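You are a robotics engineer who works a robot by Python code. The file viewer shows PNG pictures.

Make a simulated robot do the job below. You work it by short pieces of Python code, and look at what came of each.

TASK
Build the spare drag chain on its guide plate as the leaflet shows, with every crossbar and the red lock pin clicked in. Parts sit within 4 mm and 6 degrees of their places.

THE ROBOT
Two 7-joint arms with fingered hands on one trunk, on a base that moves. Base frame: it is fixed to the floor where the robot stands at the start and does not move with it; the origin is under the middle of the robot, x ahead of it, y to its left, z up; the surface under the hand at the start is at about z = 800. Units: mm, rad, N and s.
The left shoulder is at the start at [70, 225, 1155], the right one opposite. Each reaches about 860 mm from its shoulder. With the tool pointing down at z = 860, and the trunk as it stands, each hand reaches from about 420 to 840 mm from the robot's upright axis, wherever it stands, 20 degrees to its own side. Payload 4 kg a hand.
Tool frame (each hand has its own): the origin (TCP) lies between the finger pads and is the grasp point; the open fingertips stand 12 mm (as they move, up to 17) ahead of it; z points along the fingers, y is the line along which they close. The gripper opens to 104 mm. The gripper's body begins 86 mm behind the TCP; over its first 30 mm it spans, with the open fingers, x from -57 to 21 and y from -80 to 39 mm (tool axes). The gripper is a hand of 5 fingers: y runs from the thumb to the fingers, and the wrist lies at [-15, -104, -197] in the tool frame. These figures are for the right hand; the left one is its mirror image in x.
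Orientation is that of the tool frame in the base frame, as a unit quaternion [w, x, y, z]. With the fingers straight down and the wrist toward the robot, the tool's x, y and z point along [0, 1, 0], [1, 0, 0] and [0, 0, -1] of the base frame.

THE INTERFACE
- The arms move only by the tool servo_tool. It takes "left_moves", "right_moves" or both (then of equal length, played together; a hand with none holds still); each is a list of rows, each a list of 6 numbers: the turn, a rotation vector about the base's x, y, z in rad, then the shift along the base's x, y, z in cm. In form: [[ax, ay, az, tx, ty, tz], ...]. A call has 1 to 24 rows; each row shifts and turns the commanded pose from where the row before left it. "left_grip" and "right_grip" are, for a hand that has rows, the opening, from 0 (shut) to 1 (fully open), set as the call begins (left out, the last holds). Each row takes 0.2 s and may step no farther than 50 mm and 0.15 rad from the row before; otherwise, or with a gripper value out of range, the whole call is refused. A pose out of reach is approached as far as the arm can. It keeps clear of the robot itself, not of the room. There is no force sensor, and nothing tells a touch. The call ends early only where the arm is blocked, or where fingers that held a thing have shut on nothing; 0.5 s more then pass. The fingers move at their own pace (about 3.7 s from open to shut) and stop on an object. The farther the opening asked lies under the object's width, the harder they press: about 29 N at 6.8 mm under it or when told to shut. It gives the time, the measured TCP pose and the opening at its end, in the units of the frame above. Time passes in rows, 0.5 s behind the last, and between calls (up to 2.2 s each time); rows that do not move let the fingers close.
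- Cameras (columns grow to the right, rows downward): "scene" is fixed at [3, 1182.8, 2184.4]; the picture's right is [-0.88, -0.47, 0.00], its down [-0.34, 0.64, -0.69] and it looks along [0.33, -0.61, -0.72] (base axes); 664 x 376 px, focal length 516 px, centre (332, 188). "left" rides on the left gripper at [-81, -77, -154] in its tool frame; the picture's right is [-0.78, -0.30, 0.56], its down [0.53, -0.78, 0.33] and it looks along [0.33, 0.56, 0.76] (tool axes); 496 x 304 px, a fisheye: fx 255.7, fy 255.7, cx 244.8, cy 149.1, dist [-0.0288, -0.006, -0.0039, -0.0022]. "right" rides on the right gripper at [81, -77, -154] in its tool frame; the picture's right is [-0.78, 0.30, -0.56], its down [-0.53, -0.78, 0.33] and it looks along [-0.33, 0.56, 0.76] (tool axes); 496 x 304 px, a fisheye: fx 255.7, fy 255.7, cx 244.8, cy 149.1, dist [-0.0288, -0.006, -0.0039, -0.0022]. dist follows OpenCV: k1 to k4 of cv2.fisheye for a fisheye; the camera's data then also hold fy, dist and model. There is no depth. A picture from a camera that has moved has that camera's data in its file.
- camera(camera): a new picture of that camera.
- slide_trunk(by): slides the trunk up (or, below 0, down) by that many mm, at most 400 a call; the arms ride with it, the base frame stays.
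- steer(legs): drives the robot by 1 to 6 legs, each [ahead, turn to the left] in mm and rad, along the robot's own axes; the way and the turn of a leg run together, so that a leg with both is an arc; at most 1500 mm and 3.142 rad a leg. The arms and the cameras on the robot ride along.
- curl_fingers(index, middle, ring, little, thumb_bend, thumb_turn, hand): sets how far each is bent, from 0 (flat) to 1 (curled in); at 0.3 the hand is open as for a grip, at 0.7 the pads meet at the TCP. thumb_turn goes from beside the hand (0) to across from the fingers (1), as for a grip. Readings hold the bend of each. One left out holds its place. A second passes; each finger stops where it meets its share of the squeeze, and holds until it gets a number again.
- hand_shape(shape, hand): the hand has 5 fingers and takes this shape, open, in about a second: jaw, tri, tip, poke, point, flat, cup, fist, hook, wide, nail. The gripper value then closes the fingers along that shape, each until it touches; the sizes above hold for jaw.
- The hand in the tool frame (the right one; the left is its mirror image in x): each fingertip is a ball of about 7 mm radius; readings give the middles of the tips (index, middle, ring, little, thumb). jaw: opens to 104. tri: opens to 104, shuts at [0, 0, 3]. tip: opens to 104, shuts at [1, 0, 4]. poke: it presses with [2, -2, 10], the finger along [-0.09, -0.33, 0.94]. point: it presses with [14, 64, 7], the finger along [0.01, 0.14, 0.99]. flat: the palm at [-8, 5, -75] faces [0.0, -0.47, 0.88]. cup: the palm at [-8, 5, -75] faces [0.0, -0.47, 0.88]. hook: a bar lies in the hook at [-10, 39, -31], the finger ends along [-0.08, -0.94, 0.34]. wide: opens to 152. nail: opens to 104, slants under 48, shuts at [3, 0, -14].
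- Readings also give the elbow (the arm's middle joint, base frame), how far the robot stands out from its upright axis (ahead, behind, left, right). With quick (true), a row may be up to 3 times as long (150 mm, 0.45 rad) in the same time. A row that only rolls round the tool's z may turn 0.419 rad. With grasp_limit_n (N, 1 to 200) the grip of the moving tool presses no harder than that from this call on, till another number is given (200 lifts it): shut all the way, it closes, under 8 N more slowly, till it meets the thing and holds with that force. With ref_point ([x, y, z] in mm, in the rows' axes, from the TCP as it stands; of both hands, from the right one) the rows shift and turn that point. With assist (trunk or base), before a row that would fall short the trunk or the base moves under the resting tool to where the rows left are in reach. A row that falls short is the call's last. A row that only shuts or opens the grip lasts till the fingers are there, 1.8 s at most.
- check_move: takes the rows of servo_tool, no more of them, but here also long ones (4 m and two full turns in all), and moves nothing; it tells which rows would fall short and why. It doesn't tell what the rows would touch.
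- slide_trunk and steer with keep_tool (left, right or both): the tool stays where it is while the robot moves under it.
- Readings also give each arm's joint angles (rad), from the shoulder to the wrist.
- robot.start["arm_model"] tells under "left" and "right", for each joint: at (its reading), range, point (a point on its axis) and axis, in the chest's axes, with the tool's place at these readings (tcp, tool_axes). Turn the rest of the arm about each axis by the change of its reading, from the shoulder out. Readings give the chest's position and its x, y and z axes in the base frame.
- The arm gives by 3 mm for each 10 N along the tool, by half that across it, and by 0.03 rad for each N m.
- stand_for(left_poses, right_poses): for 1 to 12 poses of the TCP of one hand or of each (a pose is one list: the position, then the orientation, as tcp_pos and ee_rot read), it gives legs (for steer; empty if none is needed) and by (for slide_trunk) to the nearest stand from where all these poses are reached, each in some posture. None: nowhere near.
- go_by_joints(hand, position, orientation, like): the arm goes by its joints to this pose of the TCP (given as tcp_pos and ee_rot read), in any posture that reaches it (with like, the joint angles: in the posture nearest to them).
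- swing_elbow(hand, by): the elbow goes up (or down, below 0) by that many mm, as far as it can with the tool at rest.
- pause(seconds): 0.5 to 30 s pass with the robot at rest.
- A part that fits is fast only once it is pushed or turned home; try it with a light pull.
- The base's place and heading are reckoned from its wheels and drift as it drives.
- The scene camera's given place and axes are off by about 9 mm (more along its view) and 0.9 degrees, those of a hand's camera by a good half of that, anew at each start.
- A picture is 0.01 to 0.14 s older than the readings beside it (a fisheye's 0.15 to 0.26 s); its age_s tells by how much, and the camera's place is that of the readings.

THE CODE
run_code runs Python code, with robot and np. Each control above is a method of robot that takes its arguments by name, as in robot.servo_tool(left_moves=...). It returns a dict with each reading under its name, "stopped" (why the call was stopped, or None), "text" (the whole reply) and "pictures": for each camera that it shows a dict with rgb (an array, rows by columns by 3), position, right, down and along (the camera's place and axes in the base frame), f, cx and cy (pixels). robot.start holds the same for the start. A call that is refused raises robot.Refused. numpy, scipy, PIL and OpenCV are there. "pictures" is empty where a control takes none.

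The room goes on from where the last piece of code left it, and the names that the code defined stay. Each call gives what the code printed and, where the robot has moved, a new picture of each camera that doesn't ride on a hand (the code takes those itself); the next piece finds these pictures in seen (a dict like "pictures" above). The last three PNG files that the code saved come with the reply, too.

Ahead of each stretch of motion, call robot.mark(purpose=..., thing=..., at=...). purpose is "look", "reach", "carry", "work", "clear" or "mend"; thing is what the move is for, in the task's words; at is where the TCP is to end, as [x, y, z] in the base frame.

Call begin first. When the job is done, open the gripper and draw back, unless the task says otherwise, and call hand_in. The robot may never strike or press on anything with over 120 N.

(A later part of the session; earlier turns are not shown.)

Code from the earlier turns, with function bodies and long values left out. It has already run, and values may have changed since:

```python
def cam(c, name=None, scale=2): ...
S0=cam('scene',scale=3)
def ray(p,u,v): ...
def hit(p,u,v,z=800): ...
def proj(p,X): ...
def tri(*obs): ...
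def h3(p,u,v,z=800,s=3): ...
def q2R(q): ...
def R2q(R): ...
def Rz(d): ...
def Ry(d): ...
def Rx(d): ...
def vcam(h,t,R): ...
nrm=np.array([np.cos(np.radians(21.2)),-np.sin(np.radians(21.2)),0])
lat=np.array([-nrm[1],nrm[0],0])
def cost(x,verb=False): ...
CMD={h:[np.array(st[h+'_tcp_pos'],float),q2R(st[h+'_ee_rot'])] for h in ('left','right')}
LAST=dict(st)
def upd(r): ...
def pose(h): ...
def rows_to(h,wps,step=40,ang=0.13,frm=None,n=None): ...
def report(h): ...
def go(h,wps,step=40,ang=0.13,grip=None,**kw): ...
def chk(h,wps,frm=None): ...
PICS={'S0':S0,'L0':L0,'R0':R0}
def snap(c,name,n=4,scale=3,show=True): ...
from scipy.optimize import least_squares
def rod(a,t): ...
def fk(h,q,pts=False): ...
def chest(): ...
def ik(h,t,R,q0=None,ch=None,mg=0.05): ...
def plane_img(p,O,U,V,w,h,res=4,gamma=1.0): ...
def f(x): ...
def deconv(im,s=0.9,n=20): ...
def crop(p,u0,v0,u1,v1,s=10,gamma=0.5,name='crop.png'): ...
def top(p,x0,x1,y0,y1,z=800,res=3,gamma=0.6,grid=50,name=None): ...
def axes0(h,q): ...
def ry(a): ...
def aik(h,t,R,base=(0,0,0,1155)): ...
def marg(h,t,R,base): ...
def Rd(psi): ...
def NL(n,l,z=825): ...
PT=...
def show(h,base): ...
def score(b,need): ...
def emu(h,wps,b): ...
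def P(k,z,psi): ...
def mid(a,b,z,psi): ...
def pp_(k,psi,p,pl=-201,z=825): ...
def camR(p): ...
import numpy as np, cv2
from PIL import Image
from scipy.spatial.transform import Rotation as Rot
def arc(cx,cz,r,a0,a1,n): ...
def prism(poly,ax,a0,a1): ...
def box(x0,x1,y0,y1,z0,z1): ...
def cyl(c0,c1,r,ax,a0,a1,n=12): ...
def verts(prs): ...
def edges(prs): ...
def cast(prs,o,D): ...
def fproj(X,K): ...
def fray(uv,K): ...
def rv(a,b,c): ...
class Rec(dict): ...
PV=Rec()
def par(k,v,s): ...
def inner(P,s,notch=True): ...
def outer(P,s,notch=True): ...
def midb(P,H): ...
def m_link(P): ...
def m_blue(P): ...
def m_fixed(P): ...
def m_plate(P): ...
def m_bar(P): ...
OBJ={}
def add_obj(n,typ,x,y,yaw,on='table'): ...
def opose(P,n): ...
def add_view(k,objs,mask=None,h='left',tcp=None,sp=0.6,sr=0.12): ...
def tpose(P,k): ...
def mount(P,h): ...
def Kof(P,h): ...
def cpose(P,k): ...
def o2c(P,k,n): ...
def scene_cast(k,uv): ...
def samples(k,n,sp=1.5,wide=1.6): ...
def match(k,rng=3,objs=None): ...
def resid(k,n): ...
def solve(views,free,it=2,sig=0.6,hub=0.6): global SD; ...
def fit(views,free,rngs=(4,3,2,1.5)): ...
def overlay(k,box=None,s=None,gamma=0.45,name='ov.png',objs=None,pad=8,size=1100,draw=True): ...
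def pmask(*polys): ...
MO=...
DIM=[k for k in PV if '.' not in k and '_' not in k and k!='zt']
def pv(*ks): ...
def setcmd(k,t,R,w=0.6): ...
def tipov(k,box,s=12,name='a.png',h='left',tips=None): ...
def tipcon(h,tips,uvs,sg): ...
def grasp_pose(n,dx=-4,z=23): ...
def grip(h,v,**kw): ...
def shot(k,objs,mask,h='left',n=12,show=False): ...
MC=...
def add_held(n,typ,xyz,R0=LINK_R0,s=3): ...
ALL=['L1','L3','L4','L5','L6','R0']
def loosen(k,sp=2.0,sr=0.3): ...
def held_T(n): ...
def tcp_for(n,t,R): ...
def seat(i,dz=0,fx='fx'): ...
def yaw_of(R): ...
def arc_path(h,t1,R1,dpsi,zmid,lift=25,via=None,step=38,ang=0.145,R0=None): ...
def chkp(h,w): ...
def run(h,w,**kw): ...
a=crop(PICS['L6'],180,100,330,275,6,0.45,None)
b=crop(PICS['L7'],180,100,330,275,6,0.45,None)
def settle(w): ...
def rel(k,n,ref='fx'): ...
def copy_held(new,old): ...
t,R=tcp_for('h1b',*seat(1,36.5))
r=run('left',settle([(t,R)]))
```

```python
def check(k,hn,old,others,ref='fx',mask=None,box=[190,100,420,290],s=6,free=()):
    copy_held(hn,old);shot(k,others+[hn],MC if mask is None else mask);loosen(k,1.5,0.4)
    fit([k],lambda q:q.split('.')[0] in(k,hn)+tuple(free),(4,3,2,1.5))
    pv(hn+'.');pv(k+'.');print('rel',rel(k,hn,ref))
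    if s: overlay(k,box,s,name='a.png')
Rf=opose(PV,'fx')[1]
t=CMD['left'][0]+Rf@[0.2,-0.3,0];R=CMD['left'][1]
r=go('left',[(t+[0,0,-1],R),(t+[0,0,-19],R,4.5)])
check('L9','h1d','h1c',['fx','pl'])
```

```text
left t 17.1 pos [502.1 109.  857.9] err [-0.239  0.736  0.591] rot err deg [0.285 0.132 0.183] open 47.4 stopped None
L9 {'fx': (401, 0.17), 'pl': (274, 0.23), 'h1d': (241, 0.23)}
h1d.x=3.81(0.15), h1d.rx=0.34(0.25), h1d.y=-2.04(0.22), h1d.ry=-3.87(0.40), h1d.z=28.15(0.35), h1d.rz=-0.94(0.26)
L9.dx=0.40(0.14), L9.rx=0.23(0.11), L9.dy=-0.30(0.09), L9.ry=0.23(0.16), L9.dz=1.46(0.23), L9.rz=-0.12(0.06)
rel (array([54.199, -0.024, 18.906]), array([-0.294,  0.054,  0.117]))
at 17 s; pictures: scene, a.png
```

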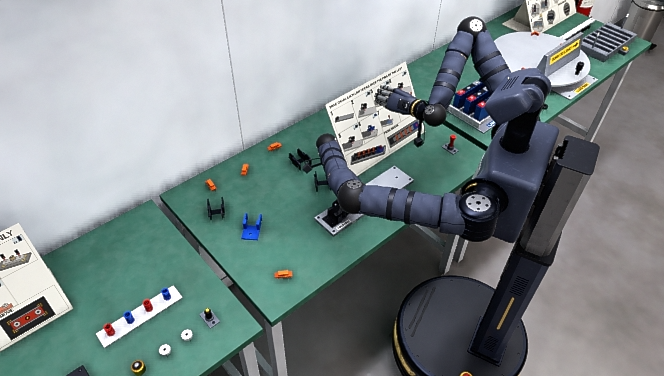

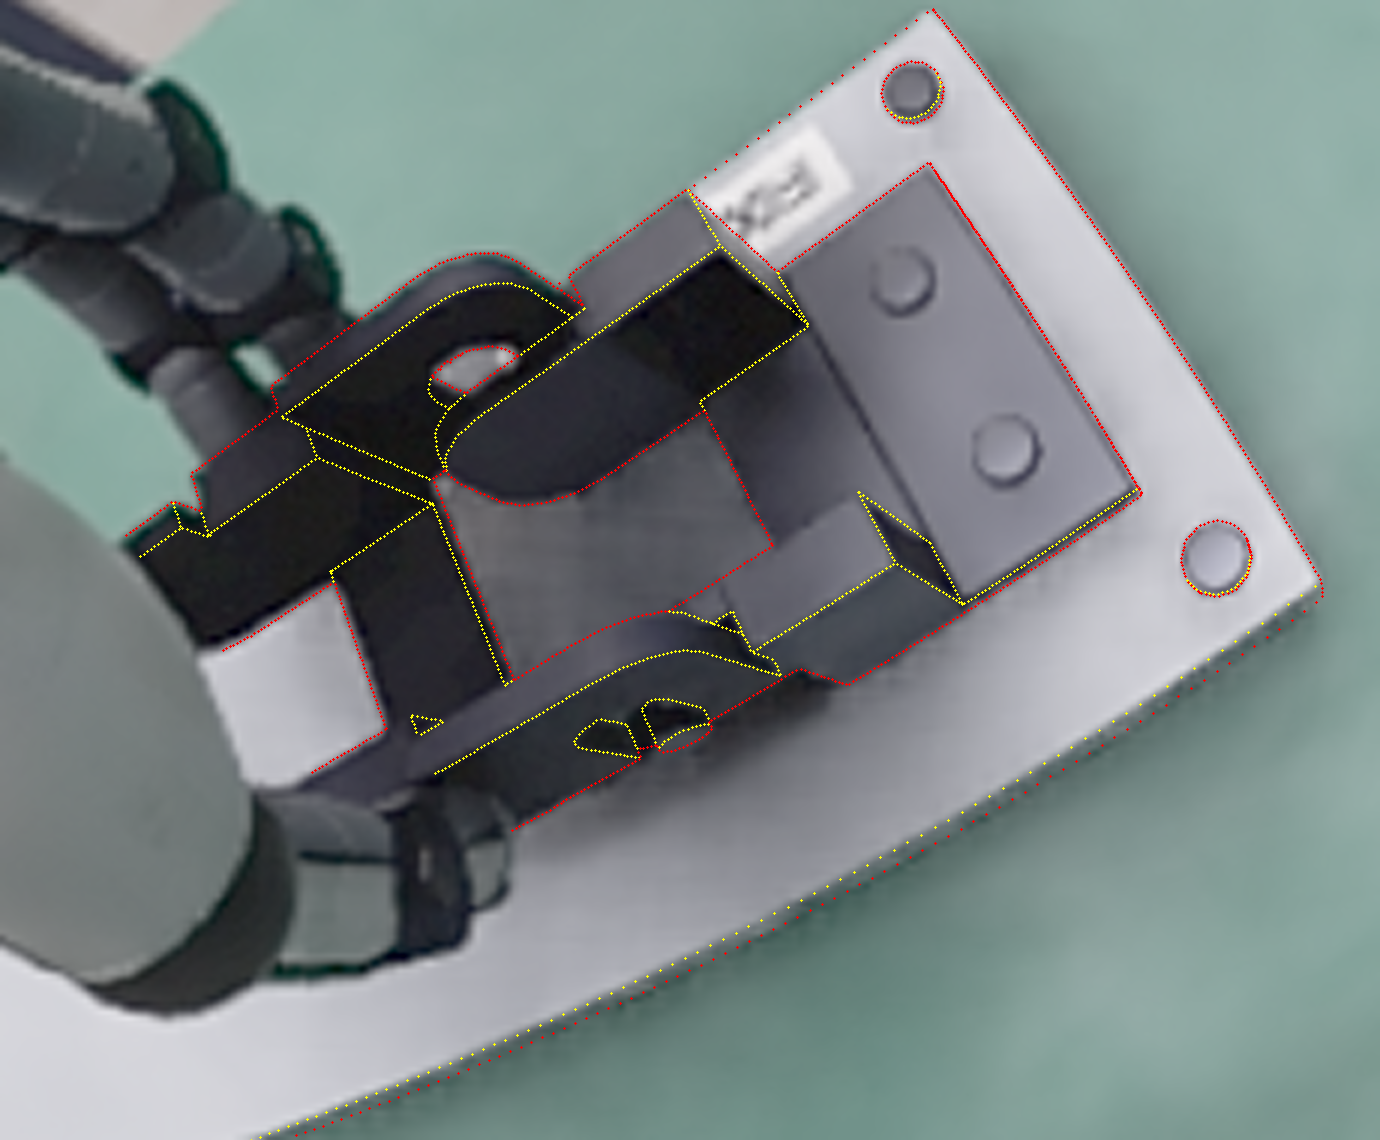

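```python
t,R=CMD['left']
r=go('left',settle([(t+[0,0,-18.5],R,5)]))
check('L10','h1e','h1d',['fx','pl'])
```

```text
left t 18.3 pos [502.7 106.3 841. ] err [ 0.361 -1.964  2.191] rot err deg [0.285 0.132 0.183] open 47.5 stopped None
L10 {'fx': (453, 0.17), 'pl': (297, 0.2), 'h1e': (182, 0.21)}
h1e.x=3.89(0.20), h1e.rx=0.64(0.25), h1e.y=-2.56(0.23), h1e.ry=-3.10(0.53), h1e.z=27.20(0.38), h1e.rz=-0.93(0.31)
L10.dx=0.53(0.11), L10.rx=0.09(0.15), L10.dy=-0.49(0.06), L10.ry=0.23(0.13), L10.dz=0.41(0.25), L10.rz=-0.11(0.06)
rel (array([55.028,  0.879,  1.168]), array([ 0.036, -0.774,  0.108]))
at 18 s; pictures: scene, a.png
```

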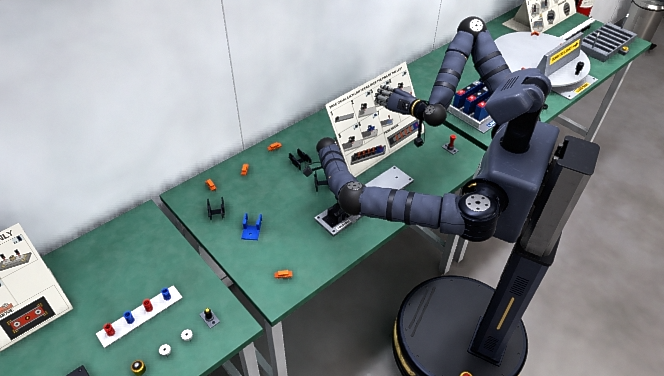

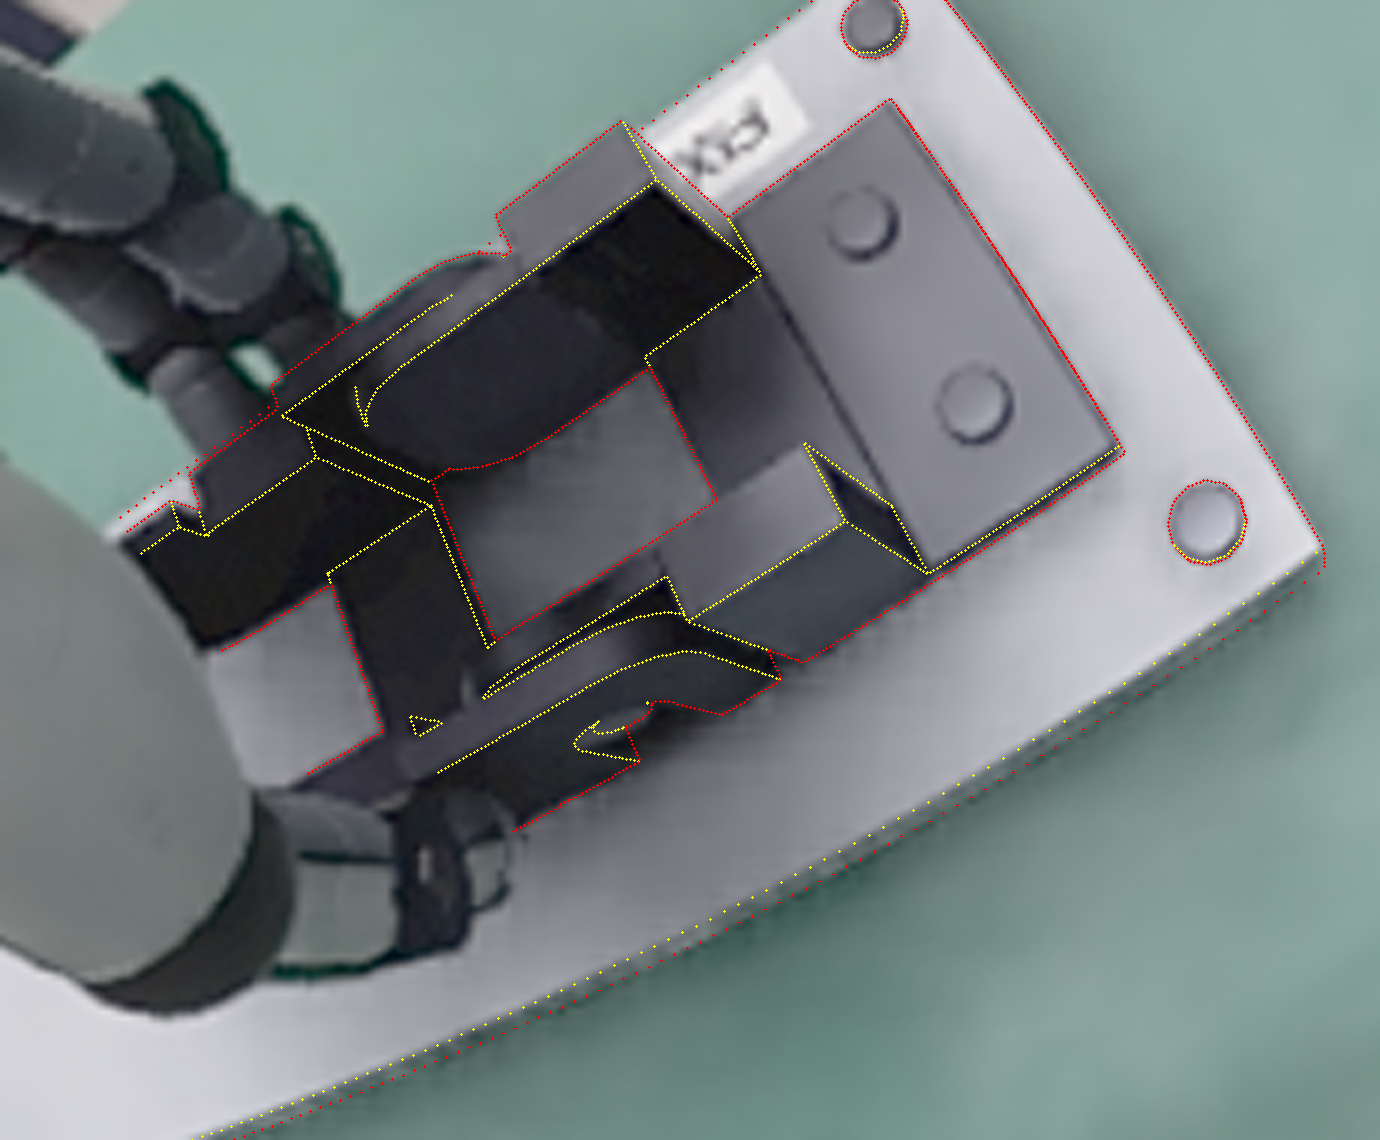

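```python
t,R=CMD['left']
robot.mark(purpose='clear',thing='first chain link',at=(t+[0,0,135]).tolist())
grip('left',0.78)
add_obj('c1','link',*seat(1)[0][:2],PV['fx.a'],'plate')
shot('L11',['fx','pl','c1'],MO)
fit(['L11'],lambda q:q.split('.')[0] in('L11','c1'),(3,2,1.5));print(rel('L11','c1'))
overlay('L11',[190,100,420,290],6,name='a.png');
```

```text
left t 19.8 pos [502.6 107.7 839.3] err [ 0.261 -0.564  0.491] rot err deg [0.285 0.132 0.183] open 82.6 stopped None
[[-8.0, 47.2, 3.9], [9.0, 48.1, 3.6], [25.8, -6.0, -57.0], [37.1, -8.5, -63.2], [-0.4, -49.0, 3.0]]
L11 {'fx': (448, 0.17), 'pl': (254, 0.23), 'c1': (194, 0.28)}
(array([55.572,  0.388, -0.   ]), array([ 0.   , -0.   ,  0.324]))
at 20 s; pictures: scene, a.png
```

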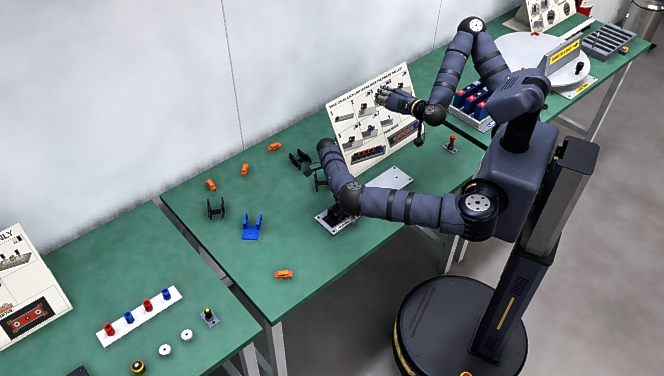

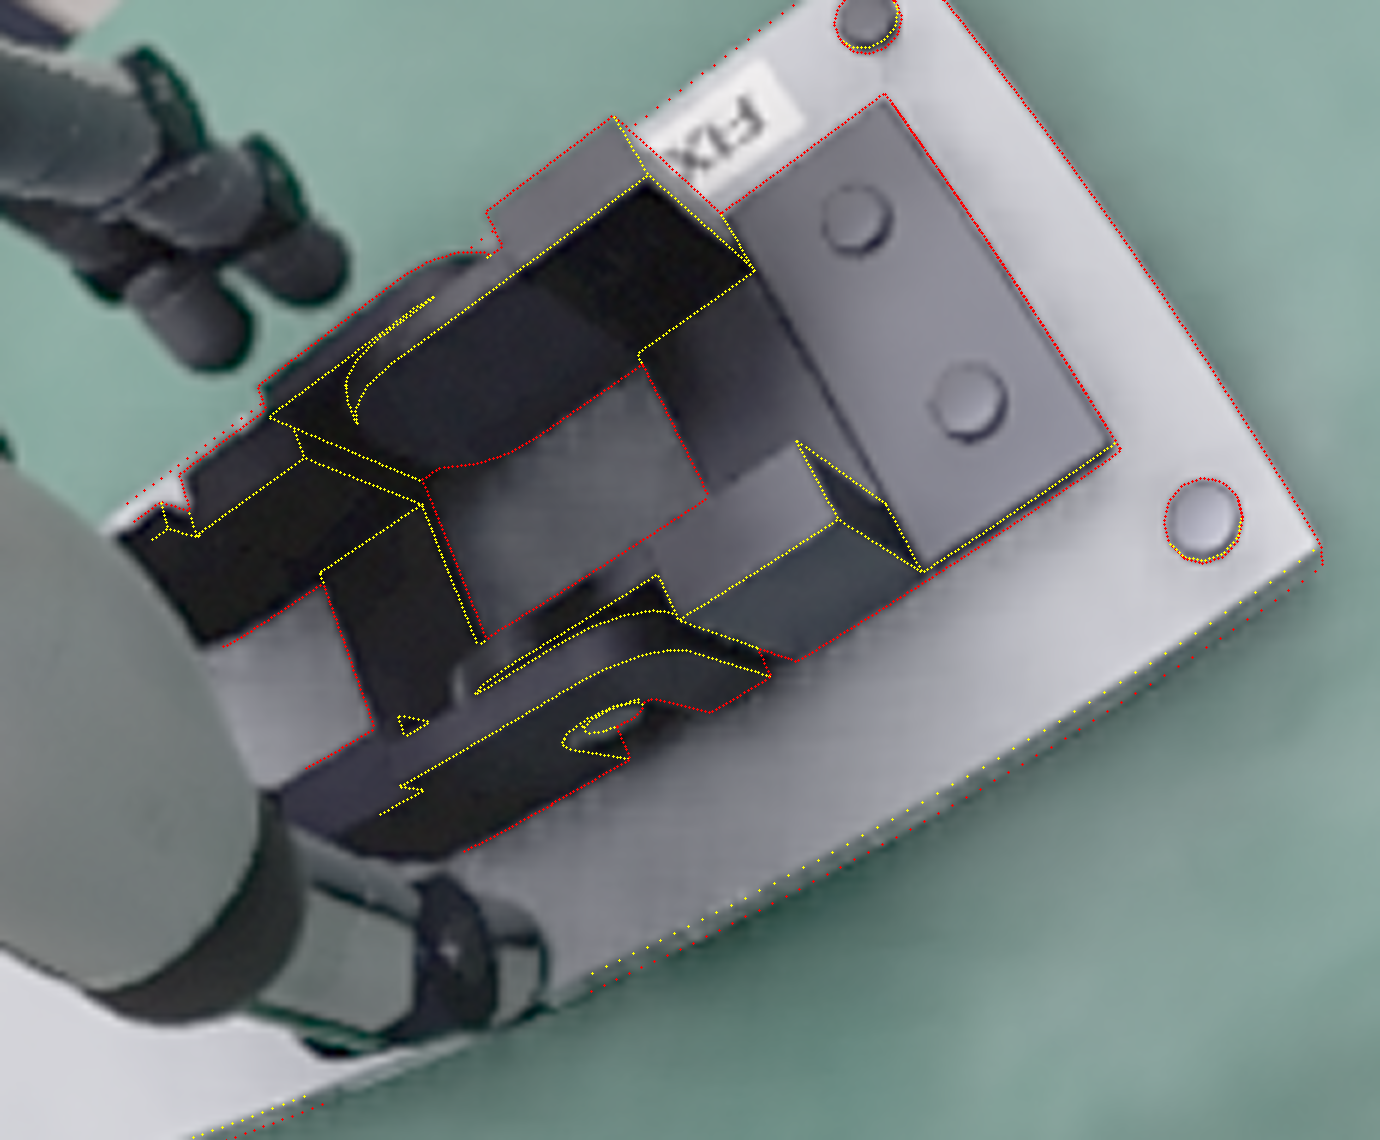

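```python
def sync(dz=None):
    for h in CMD:
        if dz is None: CMD[h]=list(pose(h))
        else: CMD[h][0]=CMD[h][0]+[0,0,dz]
r=upd(robot.slide_trunk(by=135));sync(135);report('left');report('right');print(r['chest position'])
shot('L12',['fx','pl','c1','o1'],MO,show=True);loosen('L12',1.5,0.3)
fit(['L12'],lambda q:q.split('.')[0] in('L12',),(4,3,2))
ALL+=['L8','L9','L11','L12']
fit(ALL,lambda k:True,(2,1.5,1.5))
pv(*DIM,'zt');pv('left_','fx.');pv('L12.');print(rel('L12','c1'))
def hit_obj(k,n,u,v,z=0):
    t,R,K=o2c(PV,k,n);D=fray(np.array([u,v],float),K)@R;o=-R.T@t;return o+D*(z-o[2])/D[2]
def blob(k,u,v,r=5):
    g=PICS[k]['rgb'].sum(2);u,v=int(round(u)),int(round(v));w=g[v-r:v+r+1,u-r:u+r+1];w=np.clip((np.median(w)+w.min())/2+0.25*(np.median(w)-w.min())-w,0,None)
    Y,X=np.mgrid[:w.shape[0],:w.shape[1]];return u-r+(w*X).sum()/w.sum(),v-r+(w*Y).sum()/w.sum()
print('plate hole',hit_obj('L8','fx',*blob('L8',140.3,283,4)))
for k,u,v in (('L1',885/3,260/3),('L3',728/3,272/3),('L4',580/3,286/3),('L6',488/3,260/3)): print('blue hole',hit_obj(k,'bl',*blob(k,u,v,4),PV['bt']))
overlay('L12',None,name='a.png',objs=['c1','o1'],size=1400);
crop(PICS['L8'],445,0,496,40,16,0.7,'b.png');
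```

```text
left t 22.0 pos [502.4 106.2 973.7] err [ 0.061 -2.064 -0.109] rot err deg [ 0.254 -0.027  0.189] open 82.6 stopped None
right t 22.0 pos [ 487.6 -211.  1218.9] err [ 1.29  -1.828 -0.932] rot err deg [ 0.311 -0.036 -0.172] open 103.6 stopped None
[1.3, -0.9, 1292.2]
L12 {'fx': (267, 0.18), 'pl': (181, 0.15), 'c1': (268, 0.2), 'o1': (69, 0.79)}
L1 {'fx': (200, 0.13), 'pl': (106, 0.18), 'l1': (247, 0.16), 'l2': (108, 0.18), 'l4': (118, 0.2), 'bl': (170, 0.18), 'o1': (62, 0.19)}
L3 {'fx': (285, 0.13), 'pl': (123, 0.19), 'l1': (300, 0.15), 'l2': (78, 0.16), 'l4': (117, 0.17), 'bl': (182, 0.19), 'o1': (49, 0.15)}
L4 {'fx': (413, 0.14), 'pl': (172, 0.25), 'l1': (411, 0.16), 'l2': (13, 0.2), 'l4': (122, 0.13), 'bl': (168, 0.22)}
L5 {'fx': (498, 0.14), 'pl': (148, 0.38), 'l1': (288, 0.19), 'bl': (169, 0.19), 'l4': (96, 0.16)}
L6 {'fx': (493, 0.14), 'pl': (151, 0.35), 'h1': (258, 0.21), 'bl': (171, 0.19), 'l4': (98, 0.12)}
R0 {'fx': (170, 0.21), 'pl': (316, 0.14), 'l2': (199, 0.29), 'l3': (120, 0.19), 'bl': (134, 0.2), 'o3': (44, 0.21), 'o4': (52, 0.31)}
L7 {'fx': (413, 0.15), 'pl': (200, 0.15), 'h1b': (297, 0.2)}
L8 {'fx': (411, 0.16), 'pl': (248, 0.11), 'h1c': (296, 0.22)}
L9 {'fx': (406, 0.16), 'pl': (272, 0.15), 'h1d': (239, 0.22)}
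L11 {'fx': (447, 0.15), 'pl': (253, 0.14), 'c1': (191, 0.3)}
L12 {'fx': (267, 0.17), 'pl': (179, 0.08), 'c1': (260, 0.15), 'o1': (71, 0.16)}
a=9.46(0.04), y0=18.10(0.06), y1=27.56(0.07), ti=3.97(0.06), to=4.79(0.06), Hb=29.19(0.15), Ho=34.24(0.15), Hi=34.14(0.13), zi=-0.02(0.11), zo=0.47(0.15), xi=39.73(0.13), xo=42.56(0.13), ri=11.50(0.24), ro=9.26(0.26), sw=5.98(0.06), st=16.71(0.19), xs=27.84(0.11), xp=26.58(0.20), zp=17.63(0.36), rp=3.73(0.16), yp=27.65(0.17), tf=3.06(0.15), ni=9.98(0.17), no=9.61(0.23), fH=34.11(0.13), fL=36.17(0.10), ft=3.81(0.11), pw=50.10(0.14), px0=50.05(0.14), px1=351.83(1.23), pt=14.02(0.24), sx0=40.11(0.12), sx1=342.07(1.09), sy=40.17(0.11), sr=4.58(0.04), sh=1.47(0.17), bL=50.26(0.40), bh=32.00(3.00), bhr=5.00(3.00), bt=5.28(0.18), bH=34.67(0.20), cl=27.39(0.28), cw=8.78(0.18), cz0=10.75(0.72), cz1=12.54(0.70), crl=15.95(0.35), crw=7.14(0.31), crz=21.30(0.65), cpl=16.52(1.53), cpw=2.44(0.64), zt=798.59(0.98)
left_mx=5.15(0.52), left_rx=-0.89(0.10), left_my=-0.43(0.45), left_ry=-1.02(0.09), left_mz=2.78(0.84), left_rz=0.18(0.20), left_f=255.57(0.23), left_cx=244.70(0.35), left_cy=149.42(0.33), left_k=0.00(0.00), fx.x=521.29(0.38), fx.y=152.91(0.35), fx.a=-110.90(0.20)
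L12.dx=-0.08(0.56), L12.rx=0.11(0.11), L12.dy=0.18(0.49), L12.ry=-0.05(0.15), L12.dz=-0.17(0.46), L12.rz=-0.05(0.08)
(array([55.66 ,  0.316, -0.   ]), array([ 0.   ,  0.   , -0.083]))
plate hole [312.497  -0.784   0.   ]
blue hole [29.699 -1.148  5.278]
blue hole [30.496 -0.385  5.278]
blue hole [30.191  0.034  5.278]
blue hole [30.398 -0.421  5.278]
at 22 s; pictures: scene, L12.png, a.png, b.png
```

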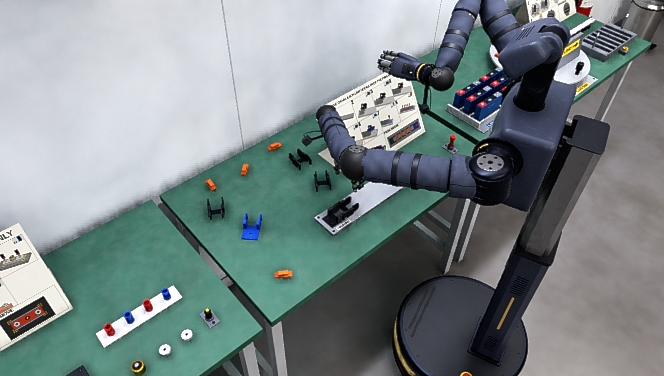

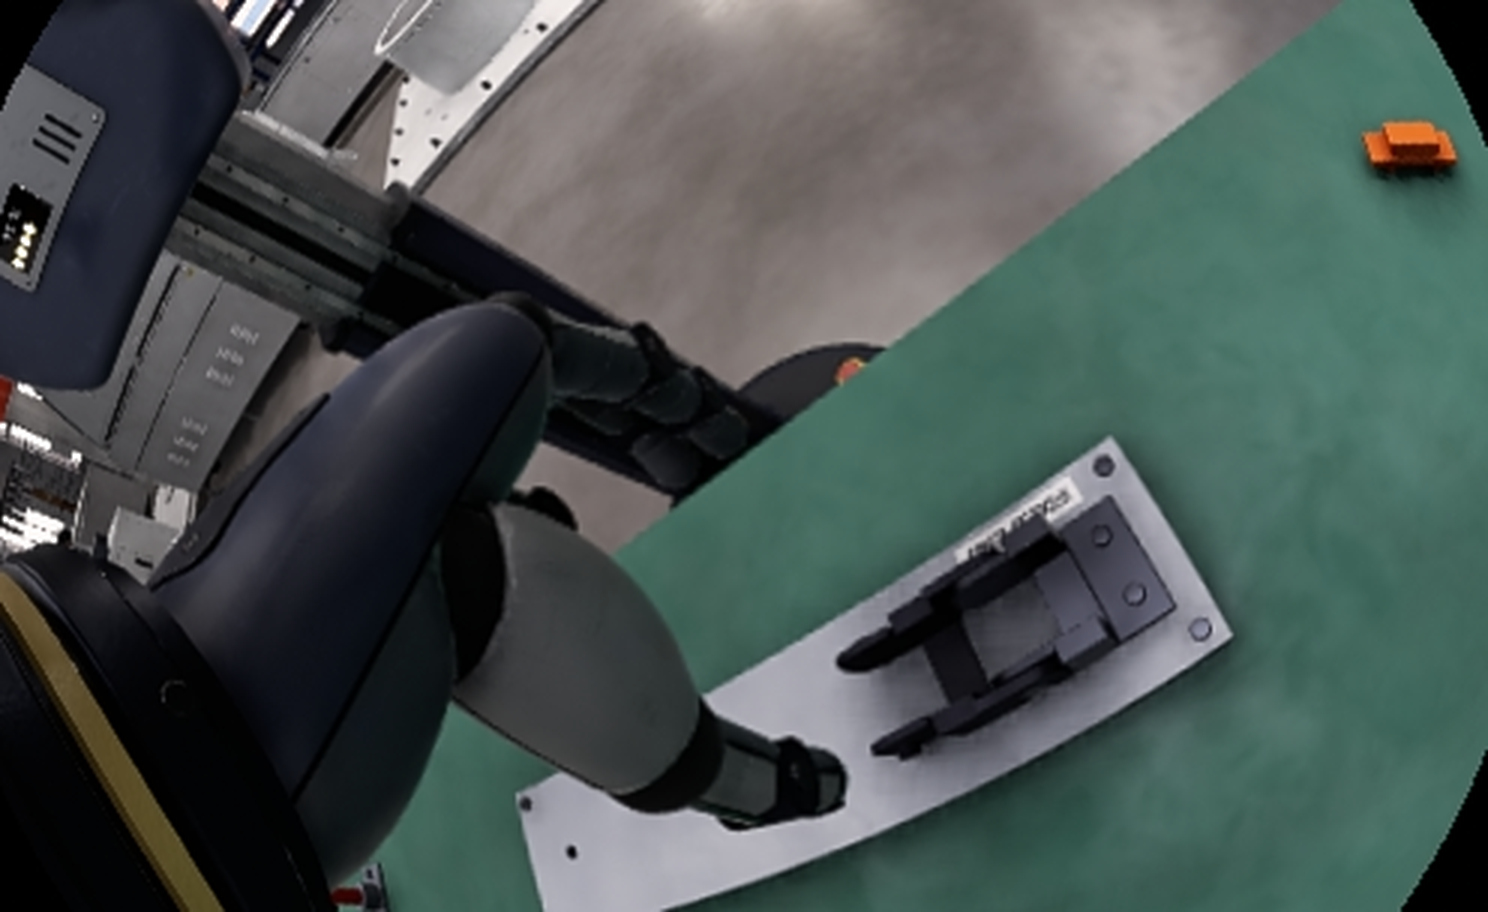

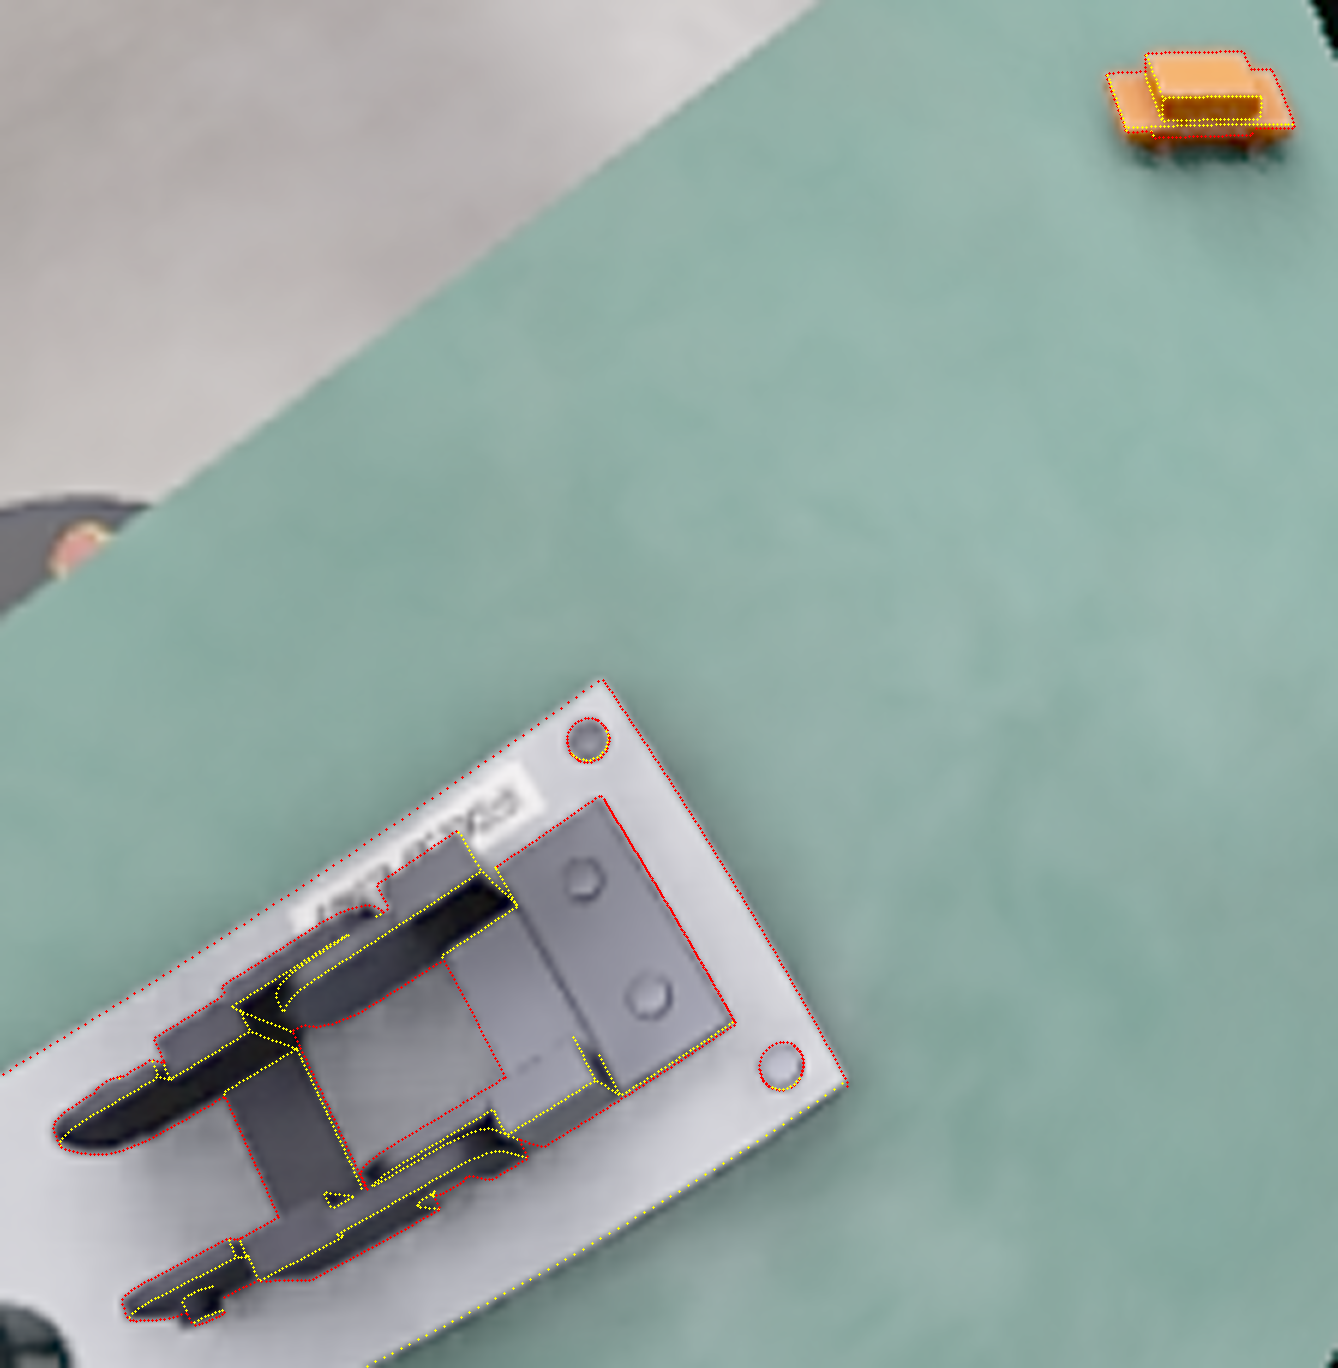

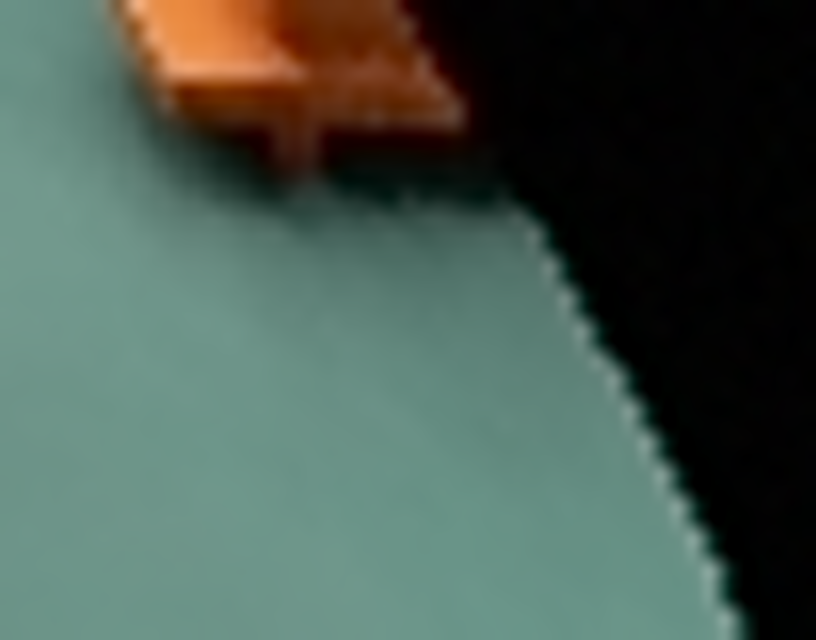

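```python
PITCH=56.0
print('plate hole',hit_obj('L12','fx',*blob('L12',571/3,852/3,4)))
S2=snap('scene','S2',n=8,show=False)
# correct the scene camera with known points
ft,fR=opose(PV,'fx')
W3=[ft+fR@[352,50,0],ft+fR@[352,-50,0],ft+fR@[311,0,0]]+[opose(PV,n)[0]+[0,0,3] for n in ('l2','l3','l4')]+[opose(PV,n)[0]+[0,0,14] for n in ('o1','o3','o4')]+[opose(PV,'bl')[0]+opose(PV,'bl')[1]@[31,0,5]]
U3=np.array([(1183,497),(1241,540),(1189,532),(967,549),(903,486),(649,635),(850,823),(735,508),(824,438),(751,702)])/3-1/3
def scam(x,p=S2):
    q=dict(p);R=rv(*x[3:]);q.update(position=S0['position']+x[:3],right=R@S0['right'],down=R@S0['down'],along=R@S0['along']);return q
r=least_squares(lambda x:np.r_[(proj(scam(x),np.array(W3))-U3).ravel()/0.5,x[:3]/10,x[3:]],np.zeros(6));SX=r.x;print(SX,r.fun[:20]/2)
SC=scam(SX)
print('o2',h3(SC,632,554,812),'pin holder',h3(SC,1351,445,803),'pin top',[h3(SC,1358,410,z) for z in (860,870,880)])
print('edge',h3(SC,817,968,798.6)@nrm,h3(SC,817,968,798.6)@lat,h3(SC,1380,560,798.6)@nrm)
for z in (200,250,300): print('column foot',h3(SC,1405,1055,z),h3(SC,1497,1097,z))
print('leaf',h3(SC,1055,533,800)@lat,h3(SC,1055,533,800)@nrm,h3(SC,955,462,800)@lat,h3(SC,955,462,800)@nrm)
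def both(wl,wr,check=False,**kw):
    rl,el=rows_to('left',wl,49,0.1495);rr,er=rows_to('right',wr,49,0.1495);n=max(len(rl),len(rr));rl+=[[0.]*6]*(n-len(rl));rr+=[[0.]*6]*(n-len(rr))
    if check: print(n,robot.check_move(left_moves=rl[:24],right_moves=rr[:24])['text']);return
    for i in range(0,n,24):
        r=upd(robot.servo_tool(left_moves=rl[i:i+24],right_moves=rr[i:i+24],**(kw if i==0 else {})))
        if r['stopped']: print(r['text']);sync();return r
    CMD['left']=list(el);CMD['right']=list(er);report('left');report('right');return r
wl=[([351,126,975],Rd(-131.5))]
for psi in (90,110):
    wr=[([340,-400,1110],Rd(psi/2)),([120,-390,1010],Rd(psi))];both(wl,wr,True)
```

```text
plate hole [311.143  -0.121   0.   ]
[-10.035   8.833   7.248   0.034   0.673  -0.083] [ 0.415  0.141  0.249 -0.112  0.359  0.397  0.014 -0.017 -1.24  -0.612  0.525 -0.067 -0.198 -0.289 -0.297 -0.228 -0.053  0.24   0.211  0.577]
o2 [1001.805  225.288  812.   ] pin holder [ 289.321 -404.039  803.   ] pin top [array([ 291.782, -408.745,  860.   ]), array([ 289.538, -396.727,  870.   ]), array([ 287.294, -384.709,  880.   ])]
edge 254.16060439647944 729.7792486003192 254.8206613246551
column foot [-58.926  59.066 200.   ] [-186.45    58.288  200.   ]
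column foot [-57.623  87.499 250.   ] [-181.946   86.74   250.   ]
column foot [-56.32  115.931 300.   ] [-177.442  115.193  300.   ]
leaf 140.70041431262572 551.1636645073024 152.8571781222429 734.5433061248581
14 right hand would fall short: row 2, 3, 4, 5, 6, 7, 8, 9, 10, 11, 12, 13, 14 (row 2: joint 4 at its end (1 is at the shoulder); short by 30.0 mm and 0.122 rad; another posture of the arm reaches the last pose; with assist the robot looks for a place from which the rows are in reach)
left fingertips at the last pose, as now bent (base frame): [[314.0, 96.0, 972.0], [326.0, 84.0, 972.0], [374.0, 114.0, 1031.0], [383.0, 108.0, 1038.0], [383.0, 162.0, 972.0]]
right fingertips at the last pose, as now bent (base frame): [[114.0, -333.0, 1007.0], [131.0, -332.0, 1006.0], [148.0, -332.0, 1010.0], [163.0, -334.0, 1029.0], [120.0, -450.0, 1008.0]]
16 right hand would fall short: row 2, 3, 4, 5, 6, 7, 8, 9, 10, 11, 12, 13, 14, 15, 16 (row 2: joint 4 at its end (1 is at the shoulder); short by 25.0 mm and 0.122 rad; another posture of the arm reaches the last pose; with assist the robot looks for a place from which the rows are in reach)
left fingertips at the last pose, as now bent (base frame): [[314.0, 96.0, 972.0], [326.0, 84.0, 972.0], [374.0, 114.0, 1031.0], [383.0, 108.0, 1038.0], [383.0, 162.0, 972.0]]
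right fingertips at the last pose, as now bent (base frame): [[95.0, -339.0, 1007.0], [111.0, -332.0, 1006.0], [127.0, -326.0, 1010.0], [141.0, -323.0, 1029.0], [140.0, -447.0, 1008.0]]
at 22 s; pictures: scene
```

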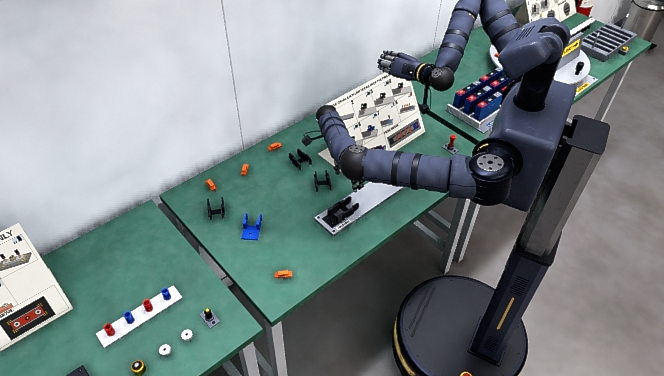

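```python
for n in ('l2','l3','l4','bl','o1','o3','o4'): PT[n]=(PV[n+'.x'],PV[n+'.y'])
PT['o2']=(1002,225);PT['pin']=(290,-403)
for i in range(1,6): PT['p%d'%i]=tuple(seat(i)[0][:2])
PT['hole']=tuple((ft+fR@[311,0,0])[:2]);print({k:np.round(v) for k,v in PT.items()});pv('o1.','o3.','o4.')
need=[('l2',-143.5,822),('l3',-115,822),('l4',39,822),('bl',23,822)]+[('p%d'%i,-201,z) for i in (2,5) for z in (835,885)]
need2=[('o1',-52,820),('o2',62,820),('o3',25,820),('o4',-25,820)]+[('p%d'%i,-111,z) for i in (1,2,3,4) for z in (875,)]
for b in [(264,-5,-12,1292),(260,30,-21,1292),(240,60,-21,1292),(230,90,-21,1292),(210,90,-30,1292)]:
    print(b,np.round([marg('left',[*PT[k],z],Rd(psi),b) for k,psi,z in need+need2],2))
    for k,z in (('pin',860),('pin',910),('hole',860),('hole',900)): print('   ',k,z,np.round([marg('right',[*PT[k],z],Rd(psi),b) for psi in range(-20,200,20)],2))
for w1 in ([([470,-330,1130],Rd(10))],[([500,-300,1120],Rd(10))]):
    wr=w1+[([330,-430,1060],Rd(55)),([200,-420,1010],Rd(100))];both(wl,wr,True)
```

```text
{'l1': array([499, 305]), 'l2': array([648.,  11.]), 'l3': array([782., -50.]), 'l4': array([909., 315.]), 'bl': array([756., 317.]), 'o1': array([558., 434.]), 'o2': array([1002,  225]), 'o3': array([938.,  97.]), 'o4': array([908., -67.]), 'pin': array([ 290, -403]), 'p1': array([501., 101.]), 'p2': array([481.,  48.]), 'p3': array([461.,  -4.]), 'p4': array([441., -56.]), 'p5': array([ 421., -109.]), 'hole': array([ 410., -138.])}
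o1.x=557.90(0.86), o1.y=433.81(0.66), o1.a=125.05(0.49), o3.x=938.17(1.73), o3.y=97.47(1.77), o3.a=24.38(1.78), o4.x=908.40(1.92), o4.y=-67.45(1.80), o4.a=-31.13(1.67)
(264, -5, -12, 1292) [0.83 0.84 0.94 0.58 0.53 0.4  0.41 0.41 0.49 0.51 0.85 0.75 0.15 0.13 0.15 0.21]
    pin 860 [0.19 0.26 0.32 0.38 0.41 0.43 0.42 0.39 0.34 0.28 0.21]
    pin 910 [0.06 0.13 0.2  0.26 0.3  0.31 0.31 0.28 0.23 0.16 0.08]
    hole 860 [0.1  0.05 0.02 0.02 0.05 0.09 0.16 0.23 0.3  0.35 0.39]
    hole 900 [-0.02 -0.07 -1.   -1.   -0.08 -0.02  0.05  0.12  0.2   0.26  0.3 ]
(260, 30, -21, 1292) [0.84 0.85 0.93 0.5  0.51 0.39 0.46 0.46 0.45 0.76 0.84 0.84 0.1  0.1  0.13 0.21]
    pin 860 [0.22 0.3  0.38 0.45 0.51 0.54 0.54 0.43 0.48 0.42 0.34]
    pin 910 [0.09 0.18 0.26 0.34 0.4  0.43 0.44 0.42 0.37 0.3  0.22]
    hole 860 [0.08 0.04 0.03 0.06 0.11 0.18 0.25 0.33 0.39 0.44 0.47]
    hole 900 [-0.05 -0.09 -1.   -0.06 -0.01  0.07  0.15  0.23  0.3   0.35  0.37]
(240, 60, -21, 1292) [0.85 0.83 0.9  0.53 0.61 0.5  0.39 0.4  0.44 0.51 0.85 0.77 0.15 0.16 0.21 0.3 ]
    pin 860 [0.27 0.36 0.46 0.54 0.6  0.64 0.66 0.64 0.59 0.52 0.44]
    pin 910 [0.15 0.25 0.34 0.43 0.5  0.54 0.55 0.53 0.49 0.41 0.32]
    hole 860 [0.06 0.04 0.05 0.1  0.16 0.24 0.32 0.39 0.45 0.49 0.5 ]
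    hole 900 [-0.06 -0.08 -0.07 -0.02  0.05  0.13  0.22  0.29  0.36  0.4   0.41]
(230, 90, -21, 1292) [ 0.83  0.77  0.86  0.55  0.68  0.6   0.3   0.32  0.44 -1.    0.85  0.65  0.2   0.22  0.29  0.38]
    pin 860 [0.34 0.44 0.54 0.64 0.71 0.75 0.51 0.7  0.62 0.53 0.48]
    pin 910 [0.22 0.33 0.44 0.53 0.6  0.65 0.66 0.64 0.48 0.43 0.34]
    hole 860 [0.06 0.01 0.08 0.13 0.21 0.29 0.37 0.43 0.49 0.52 0.52]
    hole 900 [-0.06 -0.07 -0.04  0.02  0.1   0.19  0.27  0.34  0.4   0.43  0.43]
(210, 90, -30, 1292) [0.86 0.84 0.94 0.54 0.63 0.51 0.49 0.51 0.43 0.45 0.87 0.87 0.16 0.18 0.23 0.31]
    pin 860 [0.36 0.46 0.57 0.67 0.76 0.83 0.74 0.63 0.55 0.5  0.46]
    pin 910 [0.24 0.35 0.46 0.57 0.66 0.73 0.67 0.56 0.48 0.42 0.38]
    hole 860 [ 0.03 -0.18  0.12  0.24  0.33  0.43  0.52  0.61  0.67  0.62  0.52]
    hole 900 [ 0.03 -0.22  0.07  0.14  0.23  0.34  0.43  0.52  0.58  0.61  0.53]
20 right hand would fall short: row 10, 11, 12, 13, 14, 15, 16, 17, 18, 19, 20 (row 10: joint 7 at its end (1 is at the shoulder); short by 5.0 mm and 0.017 rad; another posture of the arm reaches the last pose; with assist the robot looks for a place from which the rows are in reach)
left fingertips at the last pose, as now bent (base frame): [[314.0, 96.0, 972.0], [326.0, 84.0, 972.0], [374.0, 114.0, 1031.0], [383.0, 108.0, 1038.0], [383.0, 162.0, 972.0]]
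right fingertips at the last pose, as now bent (base frame): [[185.0, -365.0, 1007.0], [202.0, -361.0, 1006.0], [218.0, -358.0, 1010.0], [233.0, -357.0, 1029.0], [211.0, -479.0, 1008.0]]
20 right hand would fall short: row 11, 12, 13, 14, 15, 16, 17, 18, 19, 20 (row 11: joint 7 at its end (1 is at the shoulder); short by 31.0 mm and 0.105 rad; another posture of the arm reaches the last pose; with assist the robot looks for a place from which the rows are in reach)
left fingertips at the last pose, as now bent (base frame): [[314.0, 96.0, 972.0], [326.0, 84.0, 972.0], [374.0, 114.0, 1031.0], [383.0, 108.0, 1038.0], [383.0, 162.0, 972.0]]
right fingertips at the last pose, as now bent (base frame): [[185.0, -365.0, 1007.0], [201.0, -361.0, 1006.0], [218.0, -358.0, 1010.0], [233.0, -358.0, 1029.0], [211.0, -479.0, 1008.0]]
at 22 s; pictures: scene
```

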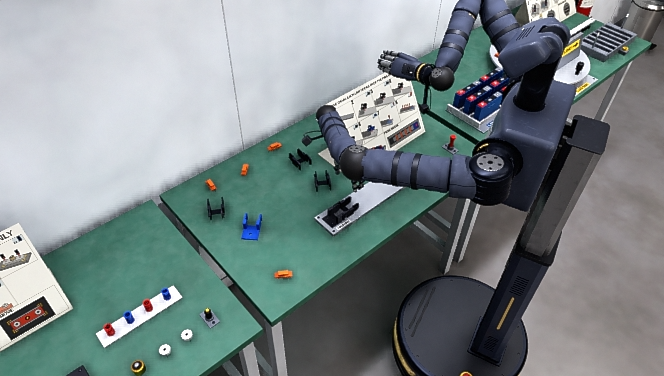

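```python
b=(240,55,-24,1292)
print(np.round([marg('left',[*PT[k],z],Rd(psi),b) for k,psi,z in need+need2],2))
print(list(range(-220,21,20)))
for k,z in (('pin',860),('pin',910),('pin',980),('hole',860),('hole',900)): print('   ',k,z,np.round([marg('right',[*PT[k],z],Rd(psi),b) for psi in range(-220,21,20)],2))
def toB(t,psi,b): return (Rz(b[2])@np.array(t,float)+[b[0],b[1],0],Rd(psi+b[2]))
for p1,p2 in ((-21,-60),(-60,-90),(-90,-111),(-111,-111),(-150,-150),(-190,-190)):
    print(p1,p2,end=' ')
    emu('right',[toB([480,-330,1120],-20,b),toB([340,-440,1040],(p1+24-20)/2,b),P('pin',960,p1),P('pin',860,p1),P('pin',895,p1),([365,-280,895],Rd((p1+p2)/2)),P('hole',895,p2),P('hole',860,p2)],b)
```

```text
[0.86 0.85 0.92 0.52 0.57 0.45 0.45 0.46 0.45 0.64 0.85 0.85 0.13 0.13 0.18 0.26]
[-220, -200, -180, -160, -140, -120, -100, -80, -60, -40, -20, 0, 20]
    pin 860 [ 0.6   0.53  0.45  0.36  0.27  0.19  0.13 -0.11 -0.01  0.18  0.26  0.35  0.44]
    pin 910 [ 0.49  0.42  0.34  0.24  0.14  0.05 -0.01 -0.17 -0.01  0.05  0.13  0.23  0.33]
    pin 980 [ 0.38  0.31  0.22  0.11  0.   -1.   -1.   -1.   -1.   -1.   -0.01  0.1   0.21]
    hole 860 [0.48 0.52 0.54 0.49 0.4  0.34 0.26 0.29 0.21 0.14 0.08 0.02 0.04]
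    hole 900 [ 0.39  0.44  0.45  0.44  0.41  0.35  0.28  0.19  0.1   0.02 -0.04 -0.06 -0.05]
-21 -60 9 right hand would fall short: row 5, 7, 8, 9 (row 5: joint 3, 5 at its end (1 is at the shoulder); short by 11.0 mm and 0.0 rad; another posture of the arm reaches the last pose; with assist the robot looks for a place from which the rows are in reach)
-60 -90 9 right hand would fall short: row 4, 5, 6, 7, 8, 9 (row 4: joint 4 at its end (1 is at the shoulder); short by 113.0 mm and 0.105 rad; another posture of the arm reaches the last pose; with assist the robot looks for a place from which the rows are in reach)
-90 -111 9 right hand would fall short: row 4, 5, 6, 7, 8, 9 (row 4: joint 4 at its end (1 is at the shoulder); short by 126.0 mm and 0.349 rad; another posture of the arm reaches the last pose; with assist the robot looks for a place from which the rows are in reach)
-111 -111 9 right hand would fall short: row 4, 5 (row 4: joint 4 at its end (1 is at the shoulder); short by 119.0 mm and 0.489 rad; another posture of the arm reaches the last pose; with assist the robot looks for a place from which the rows are in reach)
-150 -150 11 every row is in reach
-190 -190 11 every row is in reach
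at 22 s; pictures: scene
```

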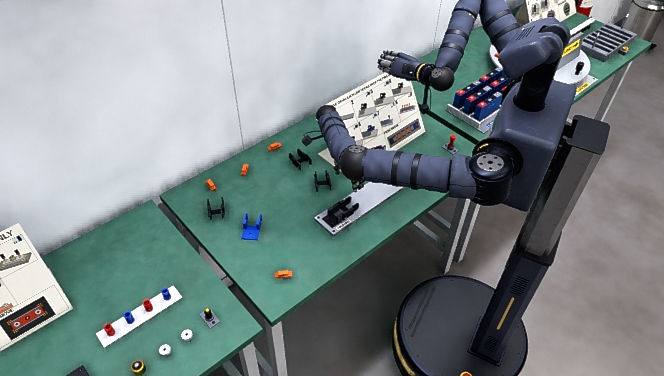

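```python
def drive(legs,n=1):
    x=np.array([0,0,0.]);o=[]
    for L,a in legs:
        for i in range(40):
            x=x+[L/40*np.cos(x[2]+a/80),L/40*np.sin(x[2]+a/80),a/40];o.append(x)
    return np.array(o)
def mk(x): return [[100,x[0]],[x[1],np.radians(-24)-x[0]]]
x=least_squares(lambda x:drive(mk(x))[-1,:2]-[240,55],[0.5,150]).x;legs=[[float(a),float(c)] for a,c in mk(x)];print(legs)
def toR(t,psi,b): return (Rz(-b[2])@(np.array(t,float)-[b[0],b[1],0]),Rd(psi-b[2]))
HP=np.array([(0,74,11),(-58,74,11),(0,-68,11),(24,39,-100),(-58,39,-100),(24,-80,-110),(-58,-80,-110),(-15,-150,-197),(-15,-104,-150),(105,-77,-140),(81,-105,-140),(100,-55,-135)],float)
def leafclear(h,t,R):
    Pw=t+(HP*([-1,1,1] if h=='left' else [1,1,1]))@R.T
    n=Pw@nrm;l=Pw@lat;z=Pw[:,2];A=np.array([545,800.]);B=np.array([690,1066.]);C=np.array([735,800.])
    def sd(A,B):
        q=np.c_[n,z]-A;s=np.clip(q@(B-A)/np.sum((B-A)**2),0,1);return np.linalg.norm(q-s[:,None]*(B-A),axis=1)
    return np.hypot(np.minimum(sd(A,B),sd(B,C)),np.maximum(0,np.maximum(l-152,-280-l))).min()
pr=toR([270,-425,1000],-190,b);pl_=toR([640,45,965],-143.5,b);print(pr[0],pl_[0])
print([ (round(leafclear('right',Rz(np.degrees(a))@pr[0]+[x_,y_,0],Rz(np.degrees(a))@pr[1])),round(leafclear('left',Rz(np.degrees(a))@pl_[0]+[x_,y_,0],Rz(np.degrees(a))@pl_[1])),round(max((np.array([x_,y_,0])+Rz(np.degrees(a))@[-56,s,0])@nrm for s in (-90,90)))) for x_,y_,a in drive(legs)[::-6][::-1]])
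wr=[([480,-330,1120],Rd(-20)),([350,-450,1050],Rd(-93)),pr];wl=[pl_]
print(len(rows_to('right',wr,49,0.1495)[0]));r=chk('right',wr);r=chk('left',wl)
print([round(leafclear('right',*w)) for w in wr])
```

```text
[[100.0, 0.7038236430576931], [157.71700809319867, -1.1227026635363322]]
[ 222.64 -426.3  1000.  ] [369.486 153.559 965.   ]
[(190, 266, -11), (156, 286, 13), (125, 312, 37), (101, 344, 60), (86, 379, 82), (74, 416, 102), (68, 454, 120), (57, 431, 124), (50, 374, 122), (52, 313, 122), (64, 249, 124), (86, 182, 129), (116, 112, 135), (155, 44, 152)]
27
every row is in reach
right fingertips at the last pose, as now bent (base frame): [[168.0, -447.0, 997.0], [163.0, -431.0, 996.0], [159.0, -414.0, 1000.0], [157.0, -399.0, 1019.0], [280.0, -413.0, 998.0]]
every row is in reach
left fingertips at the last pose, as now bent (base frame): [[339.0, 116.0, 962.0], [353.0, 107.0, 962.0], [394.0, 147.0, 1021.0], [404.0, 142.0, 1028.0], [393.0, 196.0, 963.0]]
[64, 166, 203]
at 22 s; pictures: scene
```

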